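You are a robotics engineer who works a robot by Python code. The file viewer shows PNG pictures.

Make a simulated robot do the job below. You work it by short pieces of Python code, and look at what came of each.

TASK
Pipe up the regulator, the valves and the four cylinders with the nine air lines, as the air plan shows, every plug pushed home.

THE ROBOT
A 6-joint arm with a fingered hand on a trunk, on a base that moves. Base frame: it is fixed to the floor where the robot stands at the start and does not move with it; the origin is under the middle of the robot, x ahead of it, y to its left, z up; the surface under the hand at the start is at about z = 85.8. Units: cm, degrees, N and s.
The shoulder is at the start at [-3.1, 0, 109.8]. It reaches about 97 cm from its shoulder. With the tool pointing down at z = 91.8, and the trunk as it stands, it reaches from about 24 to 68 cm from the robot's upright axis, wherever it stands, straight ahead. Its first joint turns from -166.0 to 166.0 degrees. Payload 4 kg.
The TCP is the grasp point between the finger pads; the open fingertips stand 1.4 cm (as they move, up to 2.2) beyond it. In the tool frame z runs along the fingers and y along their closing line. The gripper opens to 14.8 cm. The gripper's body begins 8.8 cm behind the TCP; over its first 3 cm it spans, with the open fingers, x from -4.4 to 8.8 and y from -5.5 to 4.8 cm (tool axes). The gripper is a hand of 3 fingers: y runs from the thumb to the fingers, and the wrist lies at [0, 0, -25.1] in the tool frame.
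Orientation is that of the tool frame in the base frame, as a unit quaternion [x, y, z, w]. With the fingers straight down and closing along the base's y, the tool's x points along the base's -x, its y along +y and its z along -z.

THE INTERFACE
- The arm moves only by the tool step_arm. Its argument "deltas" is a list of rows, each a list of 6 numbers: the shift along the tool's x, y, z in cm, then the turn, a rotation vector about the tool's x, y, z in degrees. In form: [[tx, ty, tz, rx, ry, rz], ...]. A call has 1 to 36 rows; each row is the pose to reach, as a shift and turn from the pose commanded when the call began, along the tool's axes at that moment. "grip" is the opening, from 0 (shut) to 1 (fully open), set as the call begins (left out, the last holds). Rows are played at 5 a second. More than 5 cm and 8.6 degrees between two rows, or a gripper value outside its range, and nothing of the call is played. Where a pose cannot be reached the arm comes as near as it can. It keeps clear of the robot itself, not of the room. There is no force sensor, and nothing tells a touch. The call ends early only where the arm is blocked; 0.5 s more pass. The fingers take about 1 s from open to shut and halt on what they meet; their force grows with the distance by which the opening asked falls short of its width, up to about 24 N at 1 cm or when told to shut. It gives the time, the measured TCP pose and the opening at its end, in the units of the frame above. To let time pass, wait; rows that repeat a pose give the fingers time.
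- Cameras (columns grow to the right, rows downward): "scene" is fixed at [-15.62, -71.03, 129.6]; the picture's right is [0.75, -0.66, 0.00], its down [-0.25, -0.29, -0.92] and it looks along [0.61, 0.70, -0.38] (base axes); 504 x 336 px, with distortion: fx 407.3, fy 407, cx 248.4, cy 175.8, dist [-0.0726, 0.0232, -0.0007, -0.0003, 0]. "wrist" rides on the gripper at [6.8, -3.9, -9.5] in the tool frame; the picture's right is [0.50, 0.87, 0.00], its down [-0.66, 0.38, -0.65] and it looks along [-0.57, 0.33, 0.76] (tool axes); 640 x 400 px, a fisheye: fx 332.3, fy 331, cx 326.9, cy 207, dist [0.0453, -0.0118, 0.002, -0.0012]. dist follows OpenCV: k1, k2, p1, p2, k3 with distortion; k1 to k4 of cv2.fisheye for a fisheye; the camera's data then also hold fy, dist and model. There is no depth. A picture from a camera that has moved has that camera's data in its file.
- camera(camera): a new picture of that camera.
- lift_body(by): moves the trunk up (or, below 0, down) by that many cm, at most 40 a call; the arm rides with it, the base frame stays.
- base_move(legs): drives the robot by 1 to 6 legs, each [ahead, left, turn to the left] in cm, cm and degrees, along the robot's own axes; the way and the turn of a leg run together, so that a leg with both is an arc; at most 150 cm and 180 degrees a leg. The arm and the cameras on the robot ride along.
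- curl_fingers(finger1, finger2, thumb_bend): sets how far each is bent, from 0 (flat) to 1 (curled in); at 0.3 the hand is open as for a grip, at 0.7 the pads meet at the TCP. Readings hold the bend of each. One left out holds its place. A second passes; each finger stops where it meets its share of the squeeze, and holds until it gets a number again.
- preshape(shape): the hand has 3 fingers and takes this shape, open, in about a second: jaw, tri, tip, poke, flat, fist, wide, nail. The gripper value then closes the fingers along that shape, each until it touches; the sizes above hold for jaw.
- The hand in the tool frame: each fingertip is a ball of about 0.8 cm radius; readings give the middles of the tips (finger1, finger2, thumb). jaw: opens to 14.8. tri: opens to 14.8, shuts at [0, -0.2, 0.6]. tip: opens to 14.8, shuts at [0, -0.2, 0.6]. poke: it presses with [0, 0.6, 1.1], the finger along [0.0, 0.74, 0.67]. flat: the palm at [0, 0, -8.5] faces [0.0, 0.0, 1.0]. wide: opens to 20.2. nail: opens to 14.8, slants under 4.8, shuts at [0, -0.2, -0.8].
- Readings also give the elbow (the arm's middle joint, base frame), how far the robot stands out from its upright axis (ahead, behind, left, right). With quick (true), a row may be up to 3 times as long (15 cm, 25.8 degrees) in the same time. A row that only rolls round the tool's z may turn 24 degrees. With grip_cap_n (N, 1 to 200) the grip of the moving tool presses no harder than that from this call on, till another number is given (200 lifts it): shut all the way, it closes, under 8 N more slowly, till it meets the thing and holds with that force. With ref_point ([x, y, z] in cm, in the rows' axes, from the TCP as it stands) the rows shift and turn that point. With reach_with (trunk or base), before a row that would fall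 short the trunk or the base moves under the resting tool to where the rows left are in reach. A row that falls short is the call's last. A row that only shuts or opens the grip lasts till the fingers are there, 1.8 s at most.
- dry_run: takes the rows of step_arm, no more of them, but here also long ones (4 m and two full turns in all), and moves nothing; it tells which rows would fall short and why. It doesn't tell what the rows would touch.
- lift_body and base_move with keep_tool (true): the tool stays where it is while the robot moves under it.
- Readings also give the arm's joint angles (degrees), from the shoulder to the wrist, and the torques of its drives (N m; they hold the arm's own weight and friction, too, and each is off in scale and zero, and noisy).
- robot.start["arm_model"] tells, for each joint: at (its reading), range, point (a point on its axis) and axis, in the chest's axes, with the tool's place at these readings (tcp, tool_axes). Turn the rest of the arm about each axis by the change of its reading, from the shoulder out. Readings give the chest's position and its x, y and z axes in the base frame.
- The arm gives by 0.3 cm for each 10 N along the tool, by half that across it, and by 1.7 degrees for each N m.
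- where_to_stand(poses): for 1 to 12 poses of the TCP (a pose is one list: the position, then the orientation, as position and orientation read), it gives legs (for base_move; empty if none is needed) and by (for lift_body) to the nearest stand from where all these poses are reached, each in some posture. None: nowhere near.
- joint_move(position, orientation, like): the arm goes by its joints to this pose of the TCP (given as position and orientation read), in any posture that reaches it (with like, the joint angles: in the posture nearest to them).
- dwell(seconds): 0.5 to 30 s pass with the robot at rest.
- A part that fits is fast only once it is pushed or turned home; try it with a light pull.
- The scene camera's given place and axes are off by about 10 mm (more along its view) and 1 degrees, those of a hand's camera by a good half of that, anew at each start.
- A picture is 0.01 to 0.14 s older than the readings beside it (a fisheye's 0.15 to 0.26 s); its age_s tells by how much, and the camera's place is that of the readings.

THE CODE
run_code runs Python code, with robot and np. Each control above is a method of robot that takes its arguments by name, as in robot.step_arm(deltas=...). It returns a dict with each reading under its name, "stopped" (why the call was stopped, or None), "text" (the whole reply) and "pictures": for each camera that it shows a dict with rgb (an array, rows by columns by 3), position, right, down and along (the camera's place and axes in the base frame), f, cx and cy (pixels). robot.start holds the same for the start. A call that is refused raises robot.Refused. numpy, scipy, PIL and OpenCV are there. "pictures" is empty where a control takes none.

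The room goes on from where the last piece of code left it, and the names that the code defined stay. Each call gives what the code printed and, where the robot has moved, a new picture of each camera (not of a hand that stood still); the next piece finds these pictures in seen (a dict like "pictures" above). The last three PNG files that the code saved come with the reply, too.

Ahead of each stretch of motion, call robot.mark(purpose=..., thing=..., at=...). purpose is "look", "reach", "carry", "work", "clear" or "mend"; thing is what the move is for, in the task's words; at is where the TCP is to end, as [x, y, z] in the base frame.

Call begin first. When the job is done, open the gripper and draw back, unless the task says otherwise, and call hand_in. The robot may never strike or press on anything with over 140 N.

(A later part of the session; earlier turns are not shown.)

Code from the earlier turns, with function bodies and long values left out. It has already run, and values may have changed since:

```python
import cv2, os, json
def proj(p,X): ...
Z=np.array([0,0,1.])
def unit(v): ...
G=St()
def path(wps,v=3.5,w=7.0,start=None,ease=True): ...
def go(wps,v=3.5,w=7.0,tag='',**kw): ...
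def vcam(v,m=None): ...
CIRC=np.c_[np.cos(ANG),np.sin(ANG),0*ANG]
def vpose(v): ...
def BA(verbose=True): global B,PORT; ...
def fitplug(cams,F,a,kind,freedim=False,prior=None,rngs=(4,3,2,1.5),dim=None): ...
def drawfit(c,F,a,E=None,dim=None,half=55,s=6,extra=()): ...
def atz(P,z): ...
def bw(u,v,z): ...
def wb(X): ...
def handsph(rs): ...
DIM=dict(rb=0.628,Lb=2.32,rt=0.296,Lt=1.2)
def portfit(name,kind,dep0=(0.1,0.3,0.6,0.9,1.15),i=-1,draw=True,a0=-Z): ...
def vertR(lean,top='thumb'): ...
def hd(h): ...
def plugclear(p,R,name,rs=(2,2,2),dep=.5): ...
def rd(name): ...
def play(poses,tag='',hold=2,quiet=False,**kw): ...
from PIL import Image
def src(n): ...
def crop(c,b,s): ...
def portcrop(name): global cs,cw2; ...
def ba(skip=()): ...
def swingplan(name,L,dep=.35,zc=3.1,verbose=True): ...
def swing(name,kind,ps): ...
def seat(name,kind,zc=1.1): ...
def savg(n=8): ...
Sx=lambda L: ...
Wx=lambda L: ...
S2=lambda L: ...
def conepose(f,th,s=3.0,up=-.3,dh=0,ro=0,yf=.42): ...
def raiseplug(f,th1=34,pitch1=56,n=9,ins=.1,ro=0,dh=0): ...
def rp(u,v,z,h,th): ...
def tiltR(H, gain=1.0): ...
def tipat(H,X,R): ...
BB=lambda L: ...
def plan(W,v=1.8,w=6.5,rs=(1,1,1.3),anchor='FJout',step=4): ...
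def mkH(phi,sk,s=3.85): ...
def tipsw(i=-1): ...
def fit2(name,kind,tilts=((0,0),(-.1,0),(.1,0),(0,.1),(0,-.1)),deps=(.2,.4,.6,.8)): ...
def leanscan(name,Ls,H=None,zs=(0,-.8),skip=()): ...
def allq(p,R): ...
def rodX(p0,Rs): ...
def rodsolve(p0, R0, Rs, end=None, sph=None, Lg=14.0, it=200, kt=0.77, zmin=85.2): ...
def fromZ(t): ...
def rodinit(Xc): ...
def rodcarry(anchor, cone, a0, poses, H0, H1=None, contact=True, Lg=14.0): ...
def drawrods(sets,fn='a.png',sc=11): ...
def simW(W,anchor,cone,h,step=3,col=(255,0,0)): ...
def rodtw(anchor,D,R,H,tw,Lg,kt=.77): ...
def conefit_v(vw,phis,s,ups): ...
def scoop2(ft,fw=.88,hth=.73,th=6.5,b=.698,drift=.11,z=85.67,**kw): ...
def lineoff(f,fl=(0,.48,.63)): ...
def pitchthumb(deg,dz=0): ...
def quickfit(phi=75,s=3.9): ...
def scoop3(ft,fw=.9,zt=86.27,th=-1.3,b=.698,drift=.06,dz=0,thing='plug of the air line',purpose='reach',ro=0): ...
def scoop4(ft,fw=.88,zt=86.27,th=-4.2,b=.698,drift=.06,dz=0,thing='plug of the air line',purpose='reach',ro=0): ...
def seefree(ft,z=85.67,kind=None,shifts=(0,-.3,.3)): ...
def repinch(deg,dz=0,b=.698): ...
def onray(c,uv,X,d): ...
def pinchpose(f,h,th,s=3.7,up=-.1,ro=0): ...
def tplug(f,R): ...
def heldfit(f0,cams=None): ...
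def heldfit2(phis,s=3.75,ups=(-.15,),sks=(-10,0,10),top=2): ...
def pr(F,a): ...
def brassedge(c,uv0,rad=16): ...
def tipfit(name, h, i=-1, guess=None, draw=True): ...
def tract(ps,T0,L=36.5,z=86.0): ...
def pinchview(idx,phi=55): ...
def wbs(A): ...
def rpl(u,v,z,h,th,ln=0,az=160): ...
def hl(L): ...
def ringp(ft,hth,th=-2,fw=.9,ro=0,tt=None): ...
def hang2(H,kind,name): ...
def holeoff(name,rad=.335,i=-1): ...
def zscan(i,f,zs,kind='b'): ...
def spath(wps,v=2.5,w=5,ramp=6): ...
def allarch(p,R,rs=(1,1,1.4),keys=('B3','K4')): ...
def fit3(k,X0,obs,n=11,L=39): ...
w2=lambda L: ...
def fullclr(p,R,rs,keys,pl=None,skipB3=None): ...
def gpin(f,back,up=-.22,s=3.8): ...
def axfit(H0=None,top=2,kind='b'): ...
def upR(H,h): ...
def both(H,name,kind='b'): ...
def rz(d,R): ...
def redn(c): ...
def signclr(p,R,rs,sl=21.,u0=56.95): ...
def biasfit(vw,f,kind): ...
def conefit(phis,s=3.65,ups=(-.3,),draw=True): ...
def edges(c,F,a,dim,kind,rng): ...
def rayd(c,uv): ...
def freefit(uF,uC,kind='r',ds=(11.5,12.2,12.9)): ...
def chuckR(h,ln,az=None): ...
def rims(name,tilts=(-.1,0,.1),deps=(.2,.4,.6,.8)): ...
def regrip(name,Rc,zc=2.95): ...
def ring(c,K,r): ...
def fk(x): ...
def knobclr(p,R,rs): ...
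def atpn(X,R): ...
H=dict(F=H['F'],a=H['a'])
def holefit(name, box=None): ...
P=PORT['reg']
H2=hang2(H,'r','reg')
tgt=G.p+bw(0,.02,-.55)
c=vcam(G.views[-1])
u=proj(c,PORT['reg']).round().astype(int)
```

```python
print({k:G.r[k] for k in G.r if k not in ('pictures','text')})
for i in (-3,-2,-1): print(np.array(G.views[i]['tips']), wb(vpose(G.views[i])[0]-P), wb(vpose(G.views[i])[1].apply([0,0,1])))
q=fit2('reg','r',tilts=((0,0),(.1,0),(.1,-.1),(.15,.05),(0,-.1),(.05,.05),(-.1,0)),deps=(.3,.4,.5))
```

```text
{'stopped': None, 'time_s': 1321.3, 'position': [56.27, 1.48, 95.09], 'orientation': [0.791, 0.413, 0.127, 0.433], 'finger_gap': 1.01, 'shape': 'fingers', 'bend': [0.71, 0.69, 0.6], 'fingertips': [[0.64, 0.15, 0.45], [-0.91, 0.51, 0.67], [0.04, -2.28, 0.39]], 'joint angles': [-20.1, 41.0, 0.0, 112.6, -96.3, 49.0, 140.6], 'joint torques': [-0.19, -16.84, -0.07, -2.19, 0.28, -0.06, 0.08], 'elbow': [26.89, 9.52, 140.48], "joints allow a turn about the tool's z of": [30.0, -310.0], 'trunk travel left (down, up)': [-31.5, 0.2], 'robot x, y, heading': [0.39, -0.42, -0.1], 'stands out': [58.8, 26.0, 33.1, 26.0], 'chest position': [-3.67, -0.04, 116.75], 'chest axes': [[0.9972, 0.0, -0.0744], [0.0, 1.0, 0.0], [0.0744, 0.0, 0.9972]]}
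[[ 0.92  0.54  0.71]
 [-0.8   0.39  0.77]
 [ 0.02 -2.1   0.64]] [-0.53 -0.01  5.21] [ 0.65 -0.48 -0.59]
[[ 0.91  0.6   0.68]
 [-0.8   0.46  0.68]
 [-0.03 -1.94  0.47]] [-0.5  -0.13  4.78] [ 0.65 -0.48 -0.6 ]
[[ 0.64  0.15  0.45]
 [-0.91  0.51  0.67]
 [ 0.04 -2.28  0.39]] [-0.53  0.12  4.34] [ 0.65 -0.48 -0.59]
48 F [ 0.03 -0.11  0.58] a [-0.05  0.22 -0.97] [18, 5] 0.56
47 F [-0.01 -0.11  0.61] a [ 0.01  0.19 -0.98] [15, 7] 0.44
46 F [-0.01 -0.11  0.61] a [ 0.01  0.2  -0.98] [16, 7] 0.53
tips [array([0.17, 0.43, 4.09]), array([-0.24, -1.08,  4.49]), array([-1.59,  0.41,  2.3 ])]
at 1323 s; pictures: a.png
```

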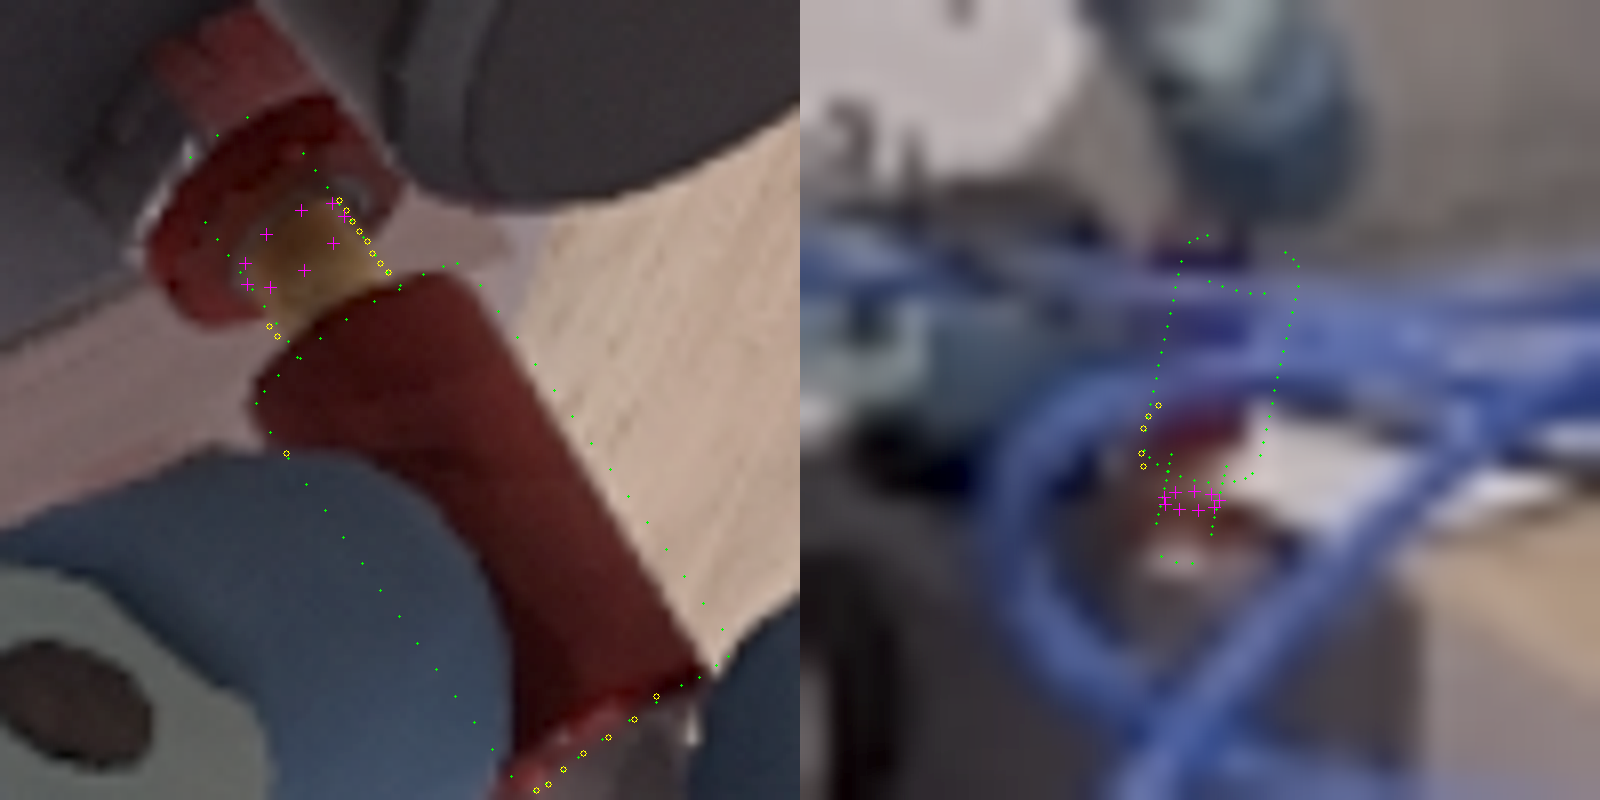

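```python
vw=G.views[-1]; c=vcam(vw); cs=savg(16); res=[]
oo=bw(-.02,-.1,0); Pp=P+oo
def pr(F,a):
    s=(P[2]-F[2])/a[2]; q=F+a*s-Pp; return np.repeat(q[:2]/.12,3)
for d0 in (.3,.42,.55):
    for du in (.03,.08,.13,.18):
        for dv in (-.05,.03,.1,.18):
            a0=unit(bw(du,dv,-1)); f=fitplug([c,cs],Pp-a0*(1.2-d0),a0,'r',prior=pr,rngs=(3.5,2.5,1.5),dim=dict(DIM,Lt=max(1.2-d0-.05,.36)))
            res.append(((f['n'][0]+.5*f['n'][1])**1.3/(.5+f['rms']),f))
res.sort(key=lambda x:-x[0])
for sc,f in res[:6]: print('%.0f'%sc,'F',wb(f['F']-P),'a',wb(f['a']),f['n'],'%.2f'%f['rms'])
q=res[0][1]; ex=[P+CIRC[j]*.3 for j in range(0,36,4)]
Image.fromarray(np.hstack([drawfit(c,q['F'],q['a'],q['E'][0],None,50,8,extra=ex),drawfit(cs,q['F'],q['a'],q['E'][1],None,16,25,extra=ex)])).save('a.png')
for t in tipsw():
    d=t-q['F']; s=d@q['a']; print('along',round(-s,2),'rad',round(np.linalg.norm(d-s*q['a']),2))
```

```text
48 F [-0.01 -0.11  0.6 ] a [ 0.03  0.17 -0.98] [18, 6] 0.59
43 F [-0.03 -0.04  0.48] a [ 0.13 -0.01 -0.99] [17, 5] 0.60
43 F [-0.   -0.12  0.61] a [ 0.03  0.15 -0.99] [16, 6] 0.56
43 F [-0.   -0.11  0.6 ] a [ 0.02  0.18 -0.98] [16, 6] 0.57
43 F [-0.01 -0.12  0.62] a [ 0.02  0.2  -0.98] [17, 6] 0.65
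43 F [-0.02 -0.05  0.48] a [ 0.13  0.01 -0.99] [17, 5] 0.61
along 3.34 rad 1.16
along 3.99 rad 0.31
along 1.63 rad 1.73
at 1323 s; pictures: a.png
```

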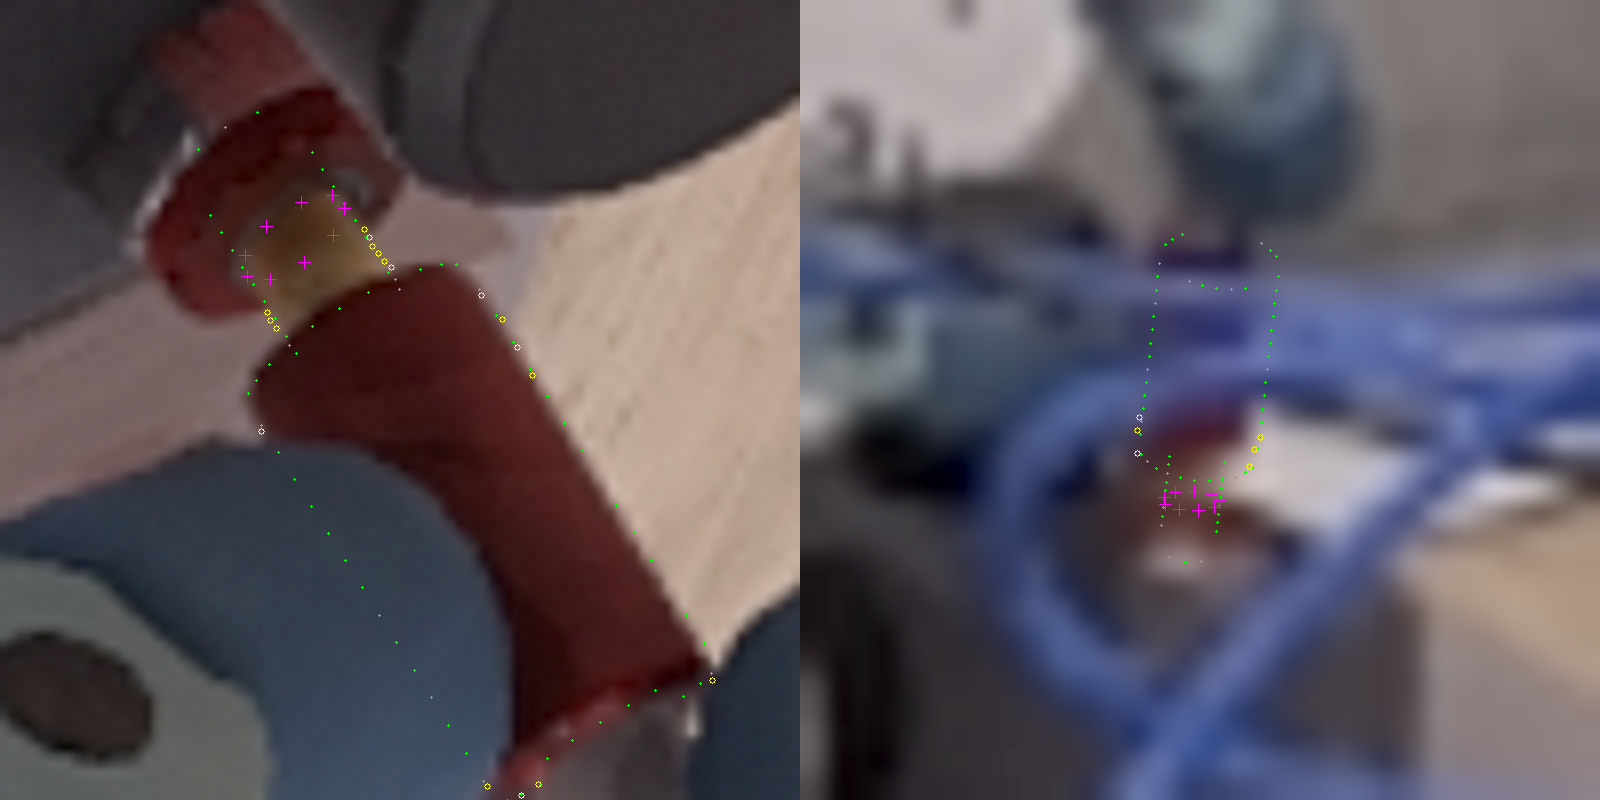

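```python
t1=G.p+bw(.36,0,-.08); t2=t1+bw(.04,0,-.27)
play(path([(t1,G.R),(t2,G.R)],v=.2,ease=False),tag='press',quiet=True)
ba(['reg']); rd('reg')
print(np.array(G.views[-1]['tips']))
c=vcam(G.views[-1]); u=proj(c,PORT['reg']).round().astype(int)
q=fit2('reg','r',tilts=((0,0),(.07,0),(.07,.07),(.13,0),(0,.1)),deps=(.45,.6,.75))
Image.fromarray(crop(c,(u[0]-30,u[1]-30,u[0]+90,u[1]+100),8)).save('b.png')
```

```text
cmd 3.93 TCP over port 4.17 force [-9.85  4.61  6.29]
[[ 0.81  0.52  0.66]
 [-1.    0.82  0.8 ]
 [-0.01 -1.92  0.63]]
67 F [ 0.05 -0.04  0.58] a [-0.07  0.15 -0.99] [22, 6] 0.47
66 F [ 0.05 -0.04  0.55] a [-0.07  0.1  -0.99] [20, 7] 0.42
55 F [ 0.05 -0.06  0.58] a [-0.06  0.16 -0.98] [19, 6] 0.52
tips [array([0.74, 0.48, 3.97]), array([ 0.12, -1.2 ,  4.4 ]), array([-1.13,  0.26,  2.2 ])]
at 1324 s; pictures: scene, wrist, a.png, b.png
```

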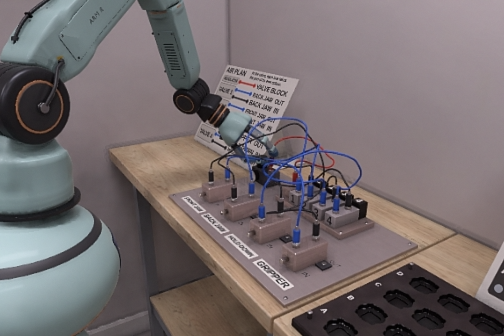

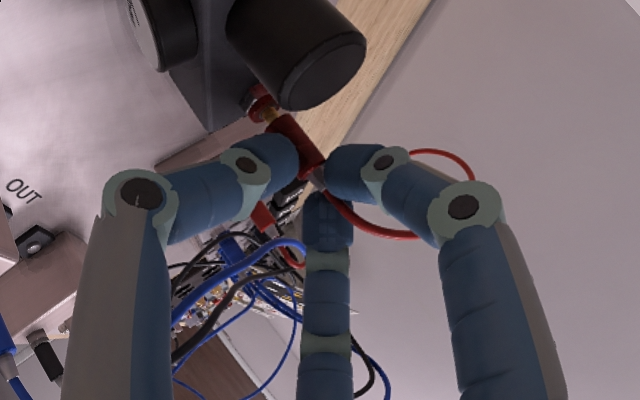

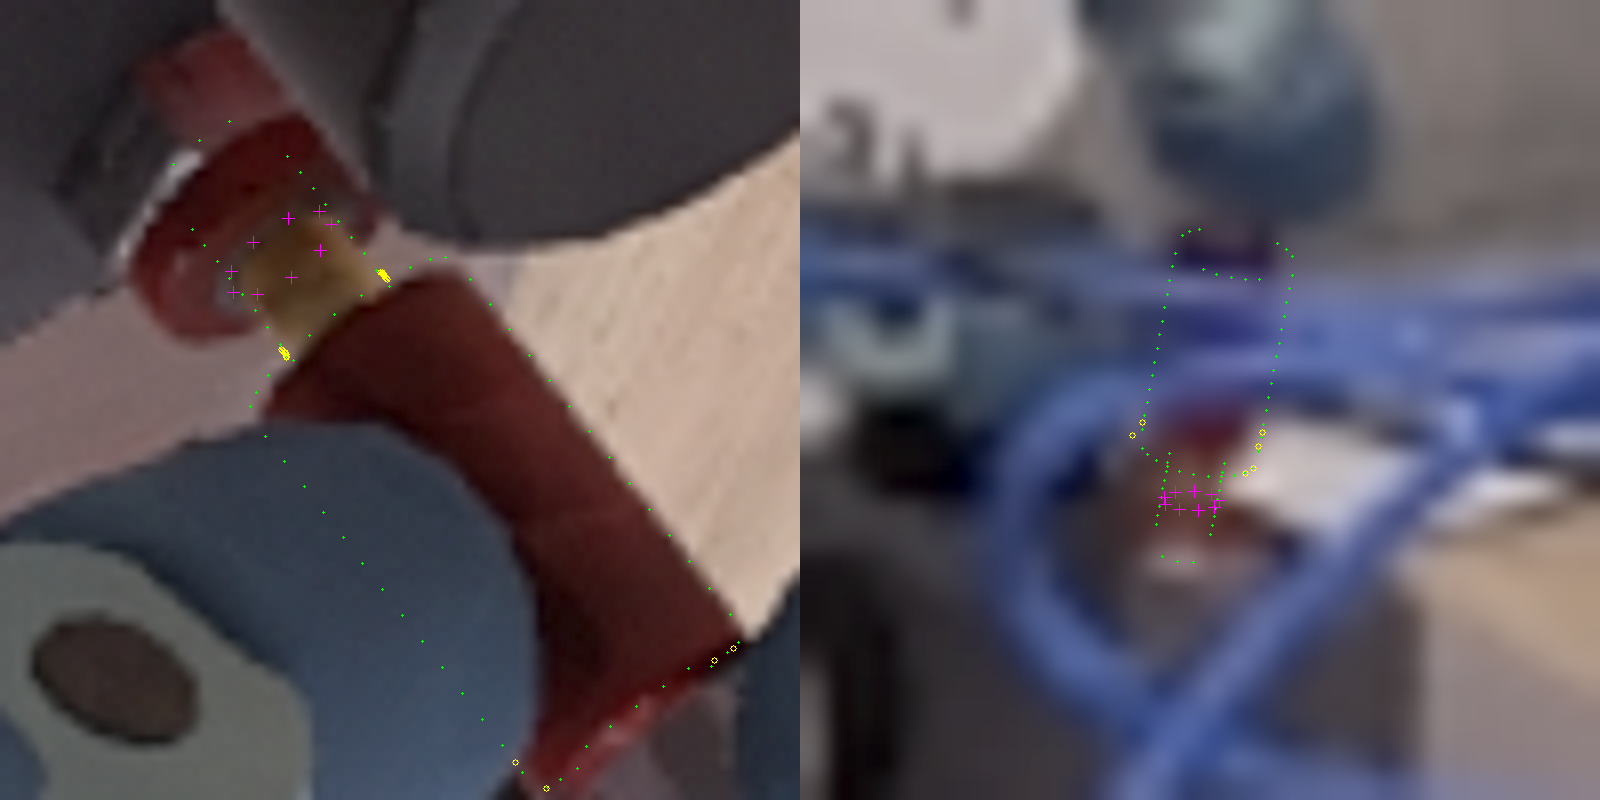

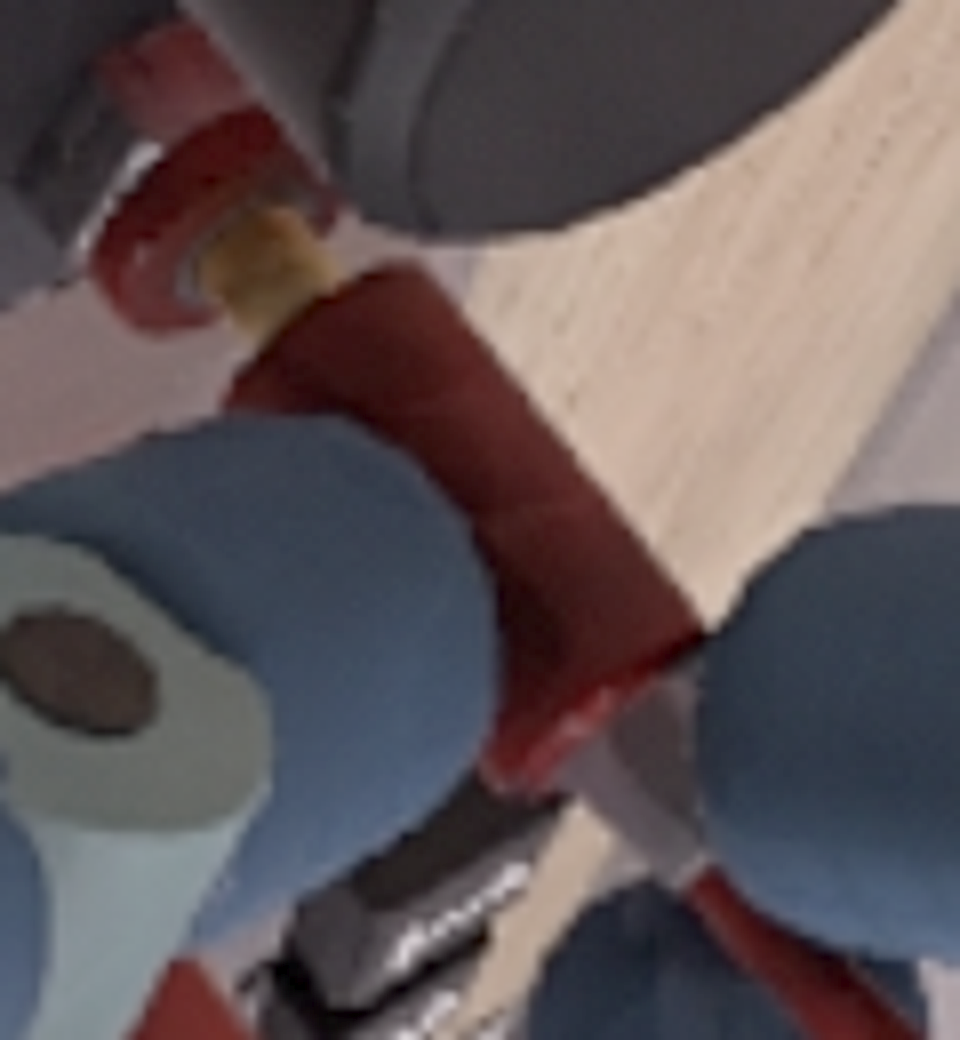

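```python
ps=swingplan('reg',150,dep=.6,zc=2.95)
vw=G.views[-1]; p0,R0=vpose(vw); pv=path([(P+Z*2.95,vertR(hd(150)))],v=1.0,w=6,start=(p0,R0))
print([knobclr(p,R,[2.05]*3) for p,R in pv], knobclr(P+Z*1.9,vertR(hd(150)),[1.2]*3))
print(len(ps)); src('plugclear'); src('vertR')
cs=savg(16); u=proj(cs,P).round().astype(int)
img=np.ascontiguousarray(crop(cs,(u[0]-70,u[1]-100,u[0]+70,u[1]+30),8))
Sp,Np=handsph([2.05]*3); p,R=pv[-1]
for s in Sp:
    X=p+R.apply(s[:3]); uu=(proj(cs,X)-[u[0]-70,u[1]-100]+.5)*8; rr=s[3]*407/np.linalg.norm(X-cs['position'])*8
    cv2.circle(img,(int(uu[0]),int(uu[1])),int(rr),(0,255,0),1)
Image.fromarray(img).save('a.png')
```

```text
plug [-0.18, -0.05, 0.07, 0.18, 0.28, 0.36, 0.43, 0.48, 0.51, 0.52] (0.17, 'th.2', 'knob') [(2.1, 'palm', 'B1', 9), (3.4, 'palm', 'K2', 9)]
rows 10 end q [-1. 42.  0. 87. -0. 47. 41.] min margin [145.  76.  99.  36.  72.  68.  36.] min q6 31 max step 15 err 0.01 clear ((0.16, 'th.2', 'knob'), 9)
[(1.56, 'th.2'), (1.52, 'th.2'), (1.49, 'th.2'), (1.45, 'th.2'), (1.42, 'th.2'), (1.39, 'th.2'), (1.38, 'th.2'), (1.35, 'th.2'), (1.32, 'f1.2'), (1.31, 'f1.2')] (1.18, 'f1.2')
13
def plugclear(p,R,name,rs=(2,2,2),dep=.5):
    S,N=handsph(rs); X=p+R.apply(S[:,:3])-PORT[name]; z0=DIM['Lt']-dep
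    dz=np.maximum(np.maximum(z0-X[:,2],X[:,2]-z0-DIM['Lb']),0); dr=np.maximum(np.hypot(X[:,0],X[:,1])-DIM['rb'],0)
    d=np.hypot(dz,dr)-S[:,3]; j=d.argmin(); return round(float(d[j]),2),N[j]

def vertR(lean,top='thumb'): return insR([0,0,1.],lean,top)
at 1324 s; pictures: a.png
```

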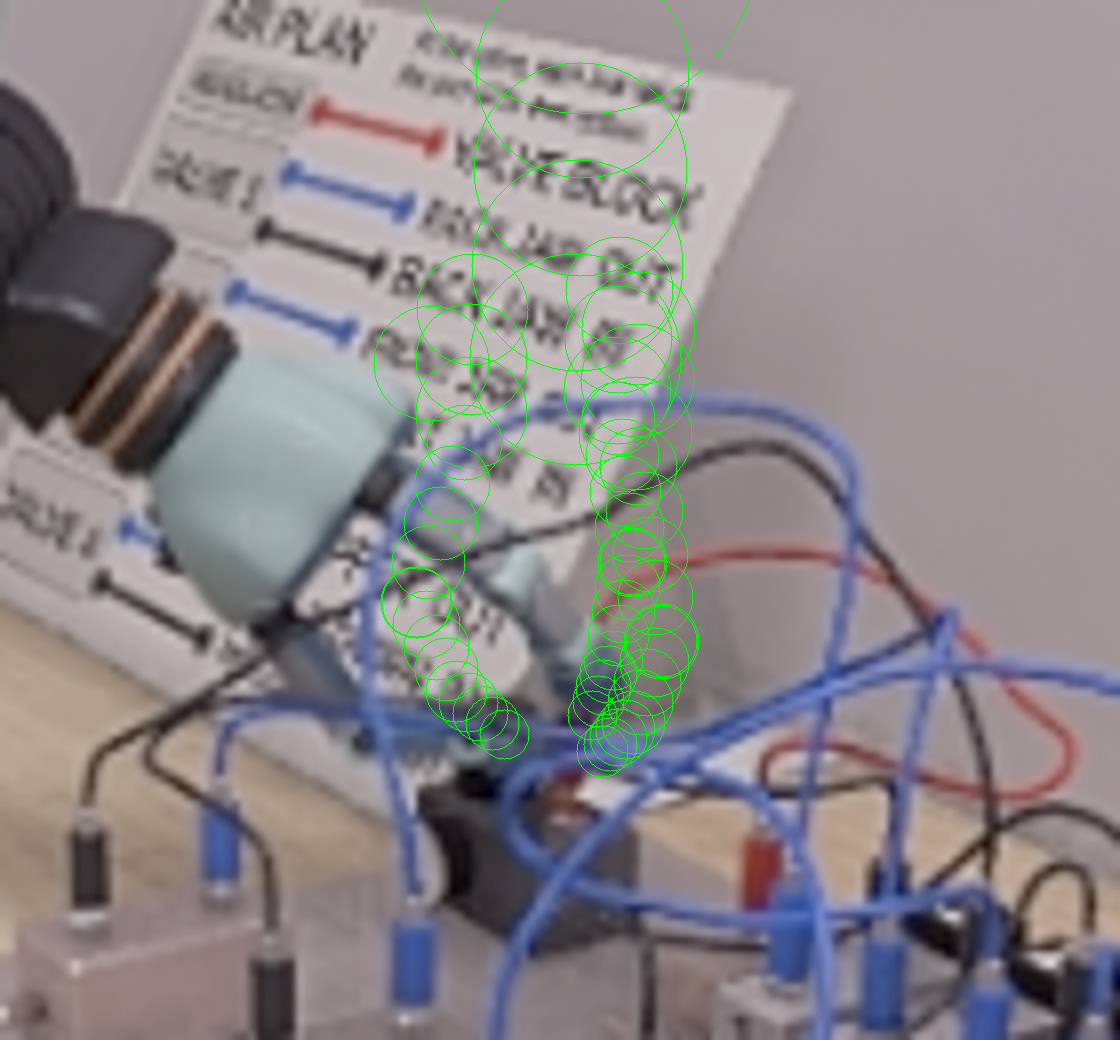

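```python
vw=G.views[-1]; p0,R0=vpose(vw); off=G.p-p0; dR=G.R*R0.inv(); print(wb(off),np.degrees(dR.as_rotvec()))
# use the offset and turn of the last unloaded view
pa=G.p+bw(-.28,.08,.2)
p1=P+Z*2.95+bw(-.02,-.06,0); R1=vertR(hd(150))
ps=[(pa,G.R)]*3+path([(p1,R1)],v=1.0,w=6,start=(pa,G.R))
print([plugclear(p-off*.5,R,'reg',dep=.6)[0] for p,R in ps])
for i in (-5,-4,-3):
    v=G.views[i]; print({k:v[k] for k in v if k in('tag',)}, wb(np.array(v['r']['position'])-vpose(v)[0]) if 'r' in v else list(v.keys()))
```

```text
[ 0.36 -0.37 -0.15] [-0.26 -0.7  -0.  ]
[-0.2, -0.2, -0.2, -0.12, 0.02, 0.16, 0.29, 0.41, 0.4, 0.39, 0.41, 0.42, 0.41]
{'tag': 'at mouth'} [0.01 0.12 0.01]
{'tag': 'lower'} [-0.08  0.06 -0.05]
{'tag': 'enter'} [-0.11  0.05 -0.02]
at 1324 s; pictures: none, as the robot has not moved
```

```python
pa=p0+bw(-.2,.12,.06)
print(wb(pa-G.p))
ps=[((G.p+pa)/2,G.R),(pa,G.R),(pa,G.R)]+path([(p1,R1)],v=1.0,w=6,start=(pa,G.R))
print([plugclear(p+bw(.07,-.07,0),R,'reg',dep=.6)[0] for p,R in ps])
f=swing('reg','r',ps)
print(np.array(G.views[-1]['tips']),[wb(t-P) for t in tipsw()])
```

```text
[-0.56  0.49  0.21]
[-0.46, -0.14, -0.14, -0.08, 0.03, 0.13, 0.22, 0.29, 0.35, 0.39, 0.42, 0.42, 0.42]
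t 1327.0 pos [56.78, 1.33, 93.53] err [ 0.07  0.05 -0.12] rot err [ 0.15 -0.05  0.22] gap 2.44 stopped None
  tips [[1.76, 1.05, 0.6], [-1.86, 1.19, 0.6], [-0.03, -2.01, 0.62]] bend [0.63, 0.63, 0.64] 
  q [-1.4, 42.2, 0.0, 86.8, 0.1, 46.8, 40.7] tau [0.18, -22.8, 0.13, -5.89, -0.04, -0.15, 0.09]
gap 0.69 axis [-0.07  0.07 -1.  ] tilt 5.7 at port [0.   0.03] [24] rms 1.03 sd [0.01 0.03 0.07 0.03 0.01] | tool F [0.01 0.02 2.22] [ 0.03 -0.09  1.  ]
TCP-port [ 0.03 -0.01  2.91]
[[ 1.76  1.05  0.6 ]
 [-1.86  1.19  0.6 ]
 [-0.03 -2.01  0.62]] [array([1.81, 0.99, 2.31]), array([ 0.14, -2.22,  2.3 ]), array([-1.73,  0.96,  2.29])]
at 1327 s; pictures: scene, wrist, a.png, b.png
```

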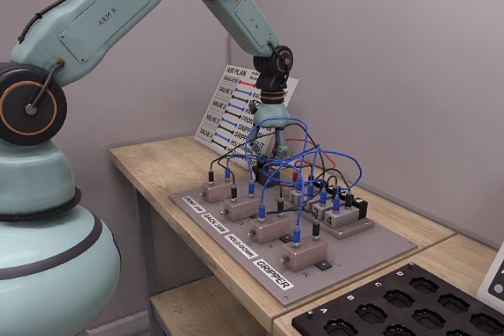

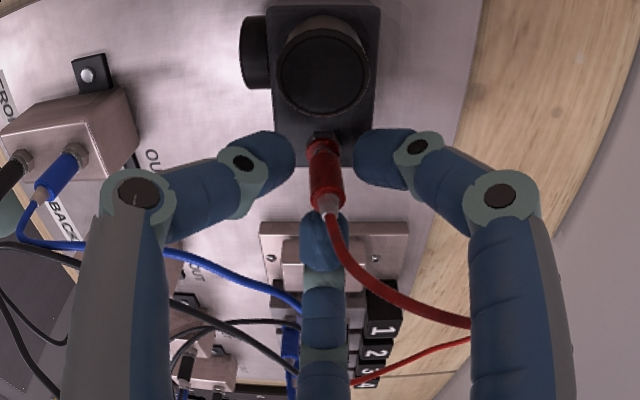

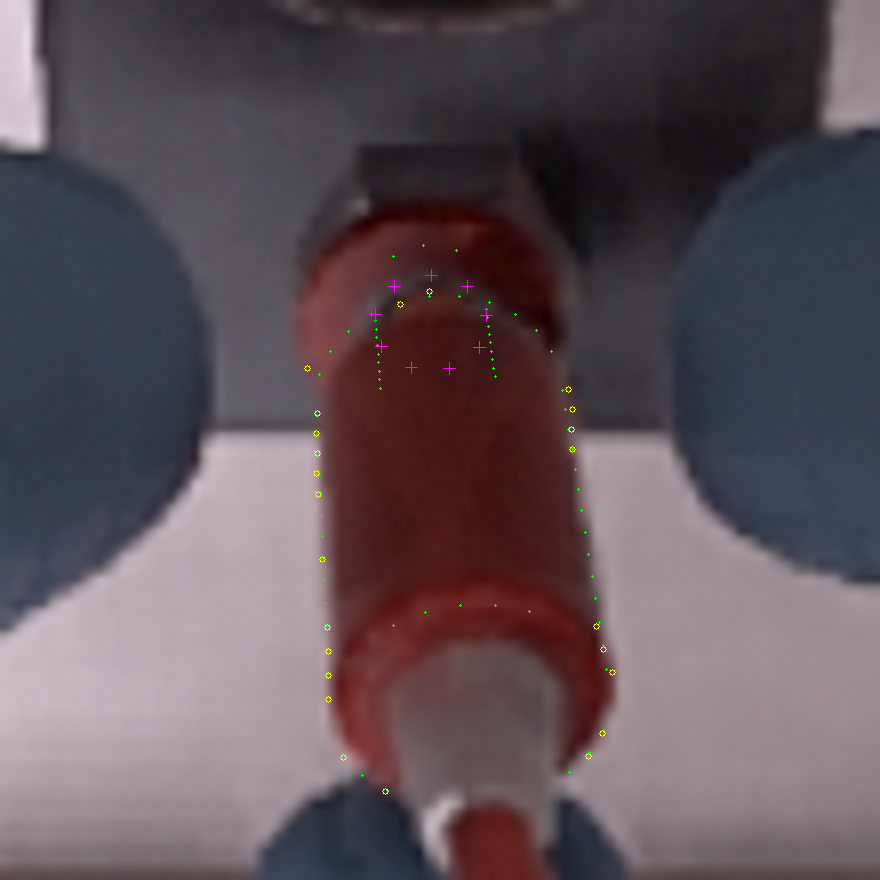

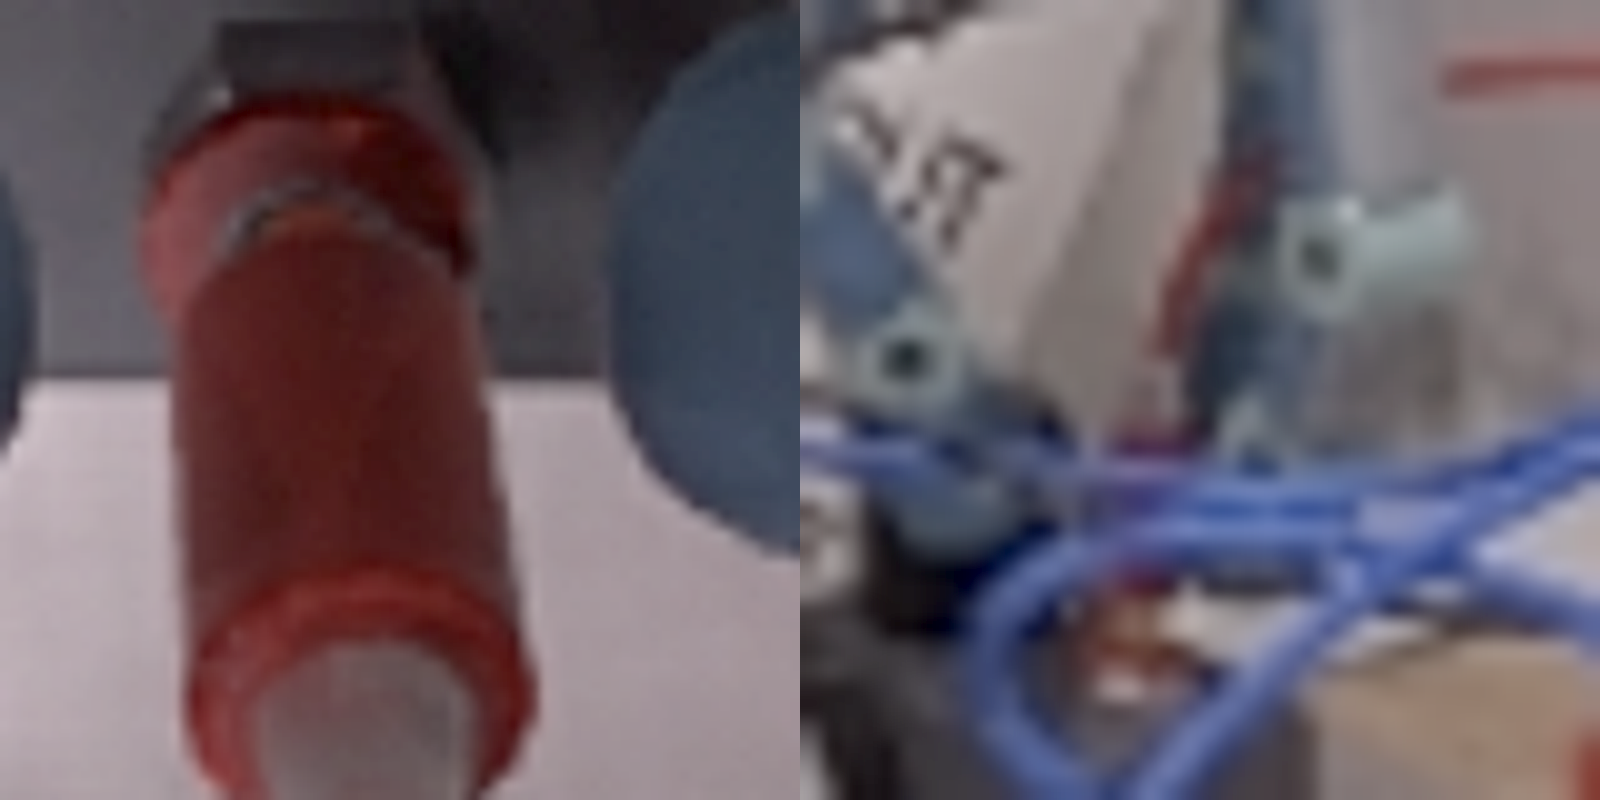

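```python
seat('reg','r')
print(np.array(G.views[-1]['tips']),[wb(t-P) for t in tipsw()])
```

```text
t 1330.6 pos [56.56, 1.57, 92.73] err [0.04 0.05 0.93] rot err [-0.06 -0.41  0.12] gap 0.72 stopped None
  tips [[0.98, 0.54, 0.42], [-1.03, 0.55, 0.5], [0.02, -0.93, 0.51]] bend [0.69, 0.68, 0.69] 
  q [-1.6, 42.9, 0.0, 87.5, -0.2, 45.0, 41.1] tau [-1.52, -10.36, 0.27, 0.33, 0.55, 0.19, 0.04]
  cmd 1.10 TCP over port 2.03 force [ 1.78 -2.92 20.97]
  cmd 2.65 TCP over port 2.18 force [ 1.81 -3.34 -9.61]
[[ 1.02  0.5   0.59]
 [-1.17  0.59  0.58]
 [ 0.02 -0.93  0.51]] [array([0.72, 0.78, 1.62]), array([-0.29, -1.17,  1.63]), array([-1.02,  0.62,  1.71])]
at 1332 s; pictures: scene, wrist, a.png, b.png
```

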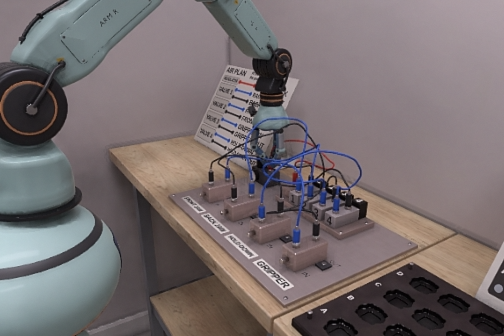

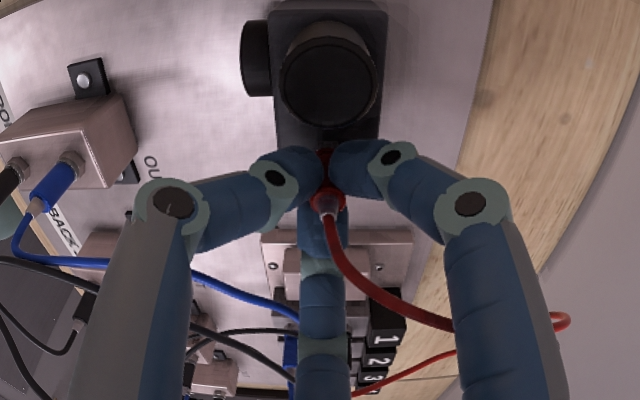

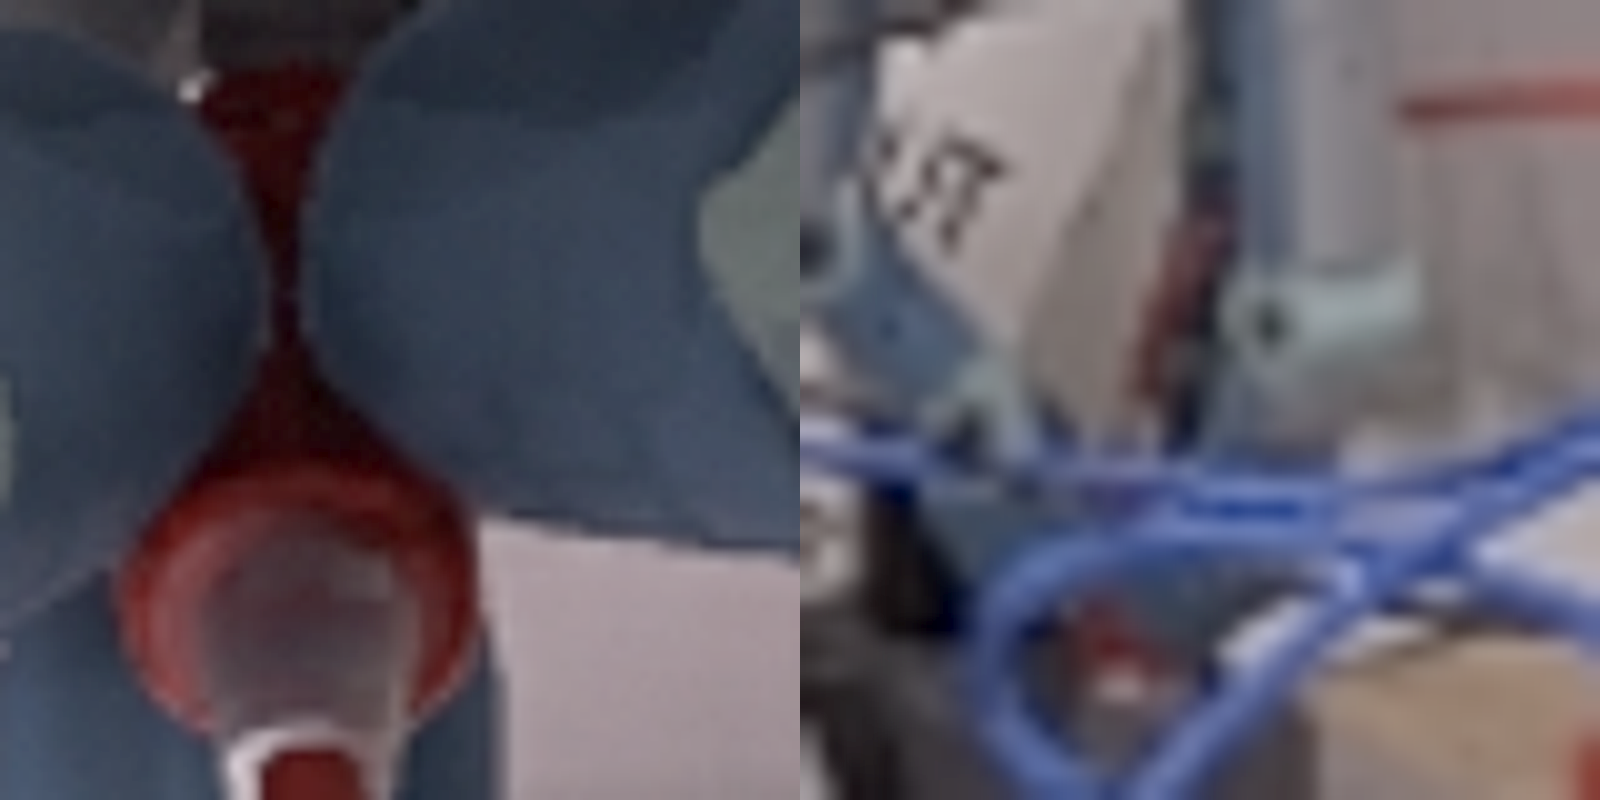

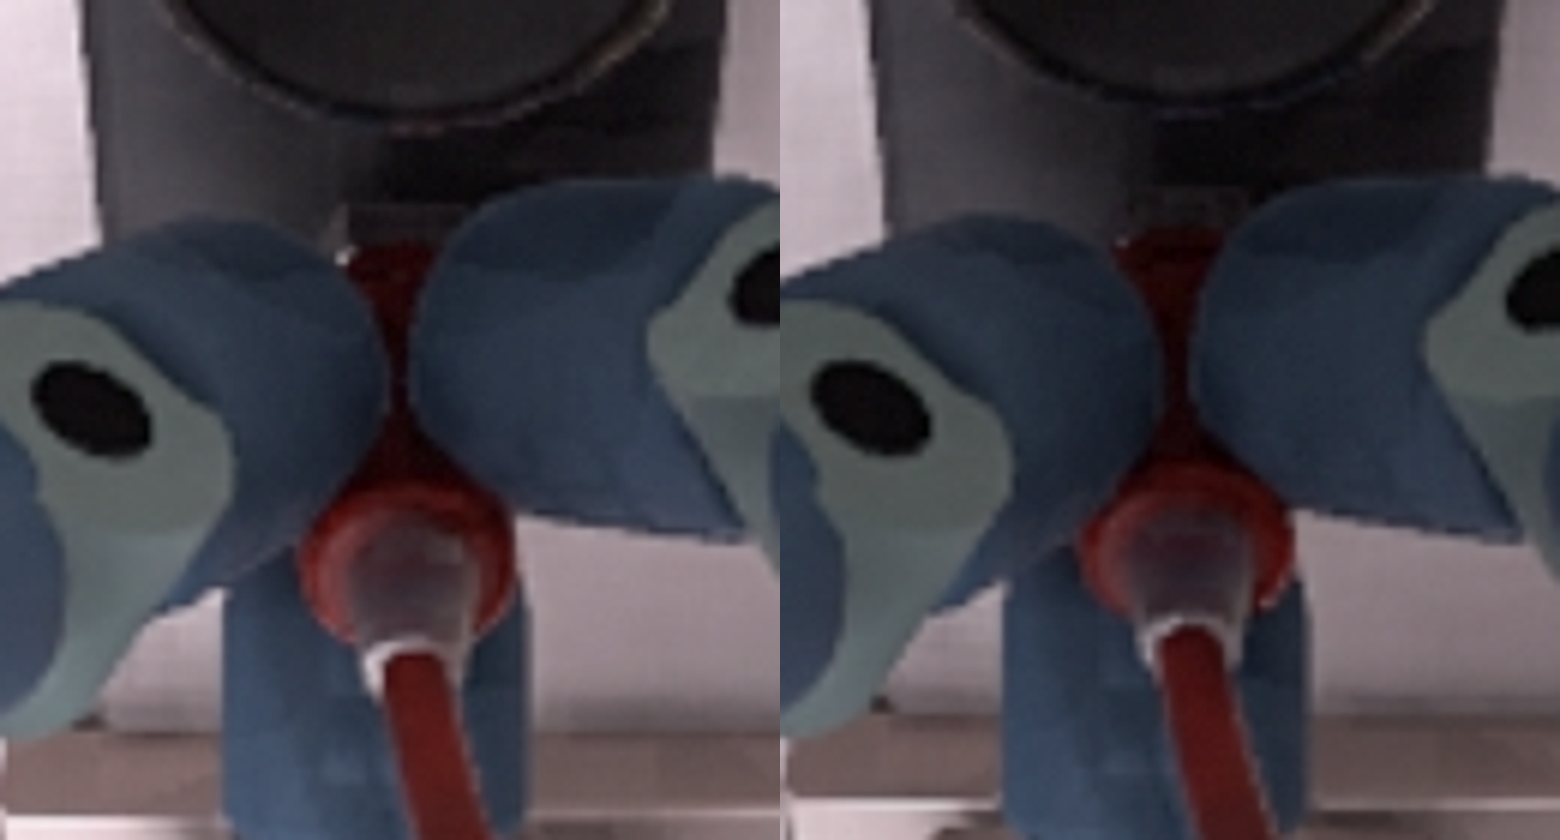

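```python
pa=atz(G.p,P[2]+2.3); pb=atz(G.p,P[2]+4.2)
robot.mark(purpose='clear',thing='let go of the red plug in the regulator',at=pb.tolist())
play([(pa,G.R)]*3+path([(pb,G.R)],v=.8,start=(pa,G.R)),tag='letgo',grip=.17,quiet=True)
ba(['reg']); rd('reg'); f=portfit('reg','r',dep0=(.6,.9,1.15)); portcrop('reg')
```

```text
cmd 4.20 TCP over port 4.10 force [ 0.25 -0.04 -0.03]
gap 0.62 axis [-0.02 -0.12 -0.99] tilt 6.8 at port [0.01 0.02] [30] rms 0.55 sd [0.01 0.03 0.09 0.03 0.01] | tool F [-0.01  0.26  3.5 ] [-0.11  0.04  0.99]
at 1334 s; pictures: scene, wrist, a.png, b.png
```

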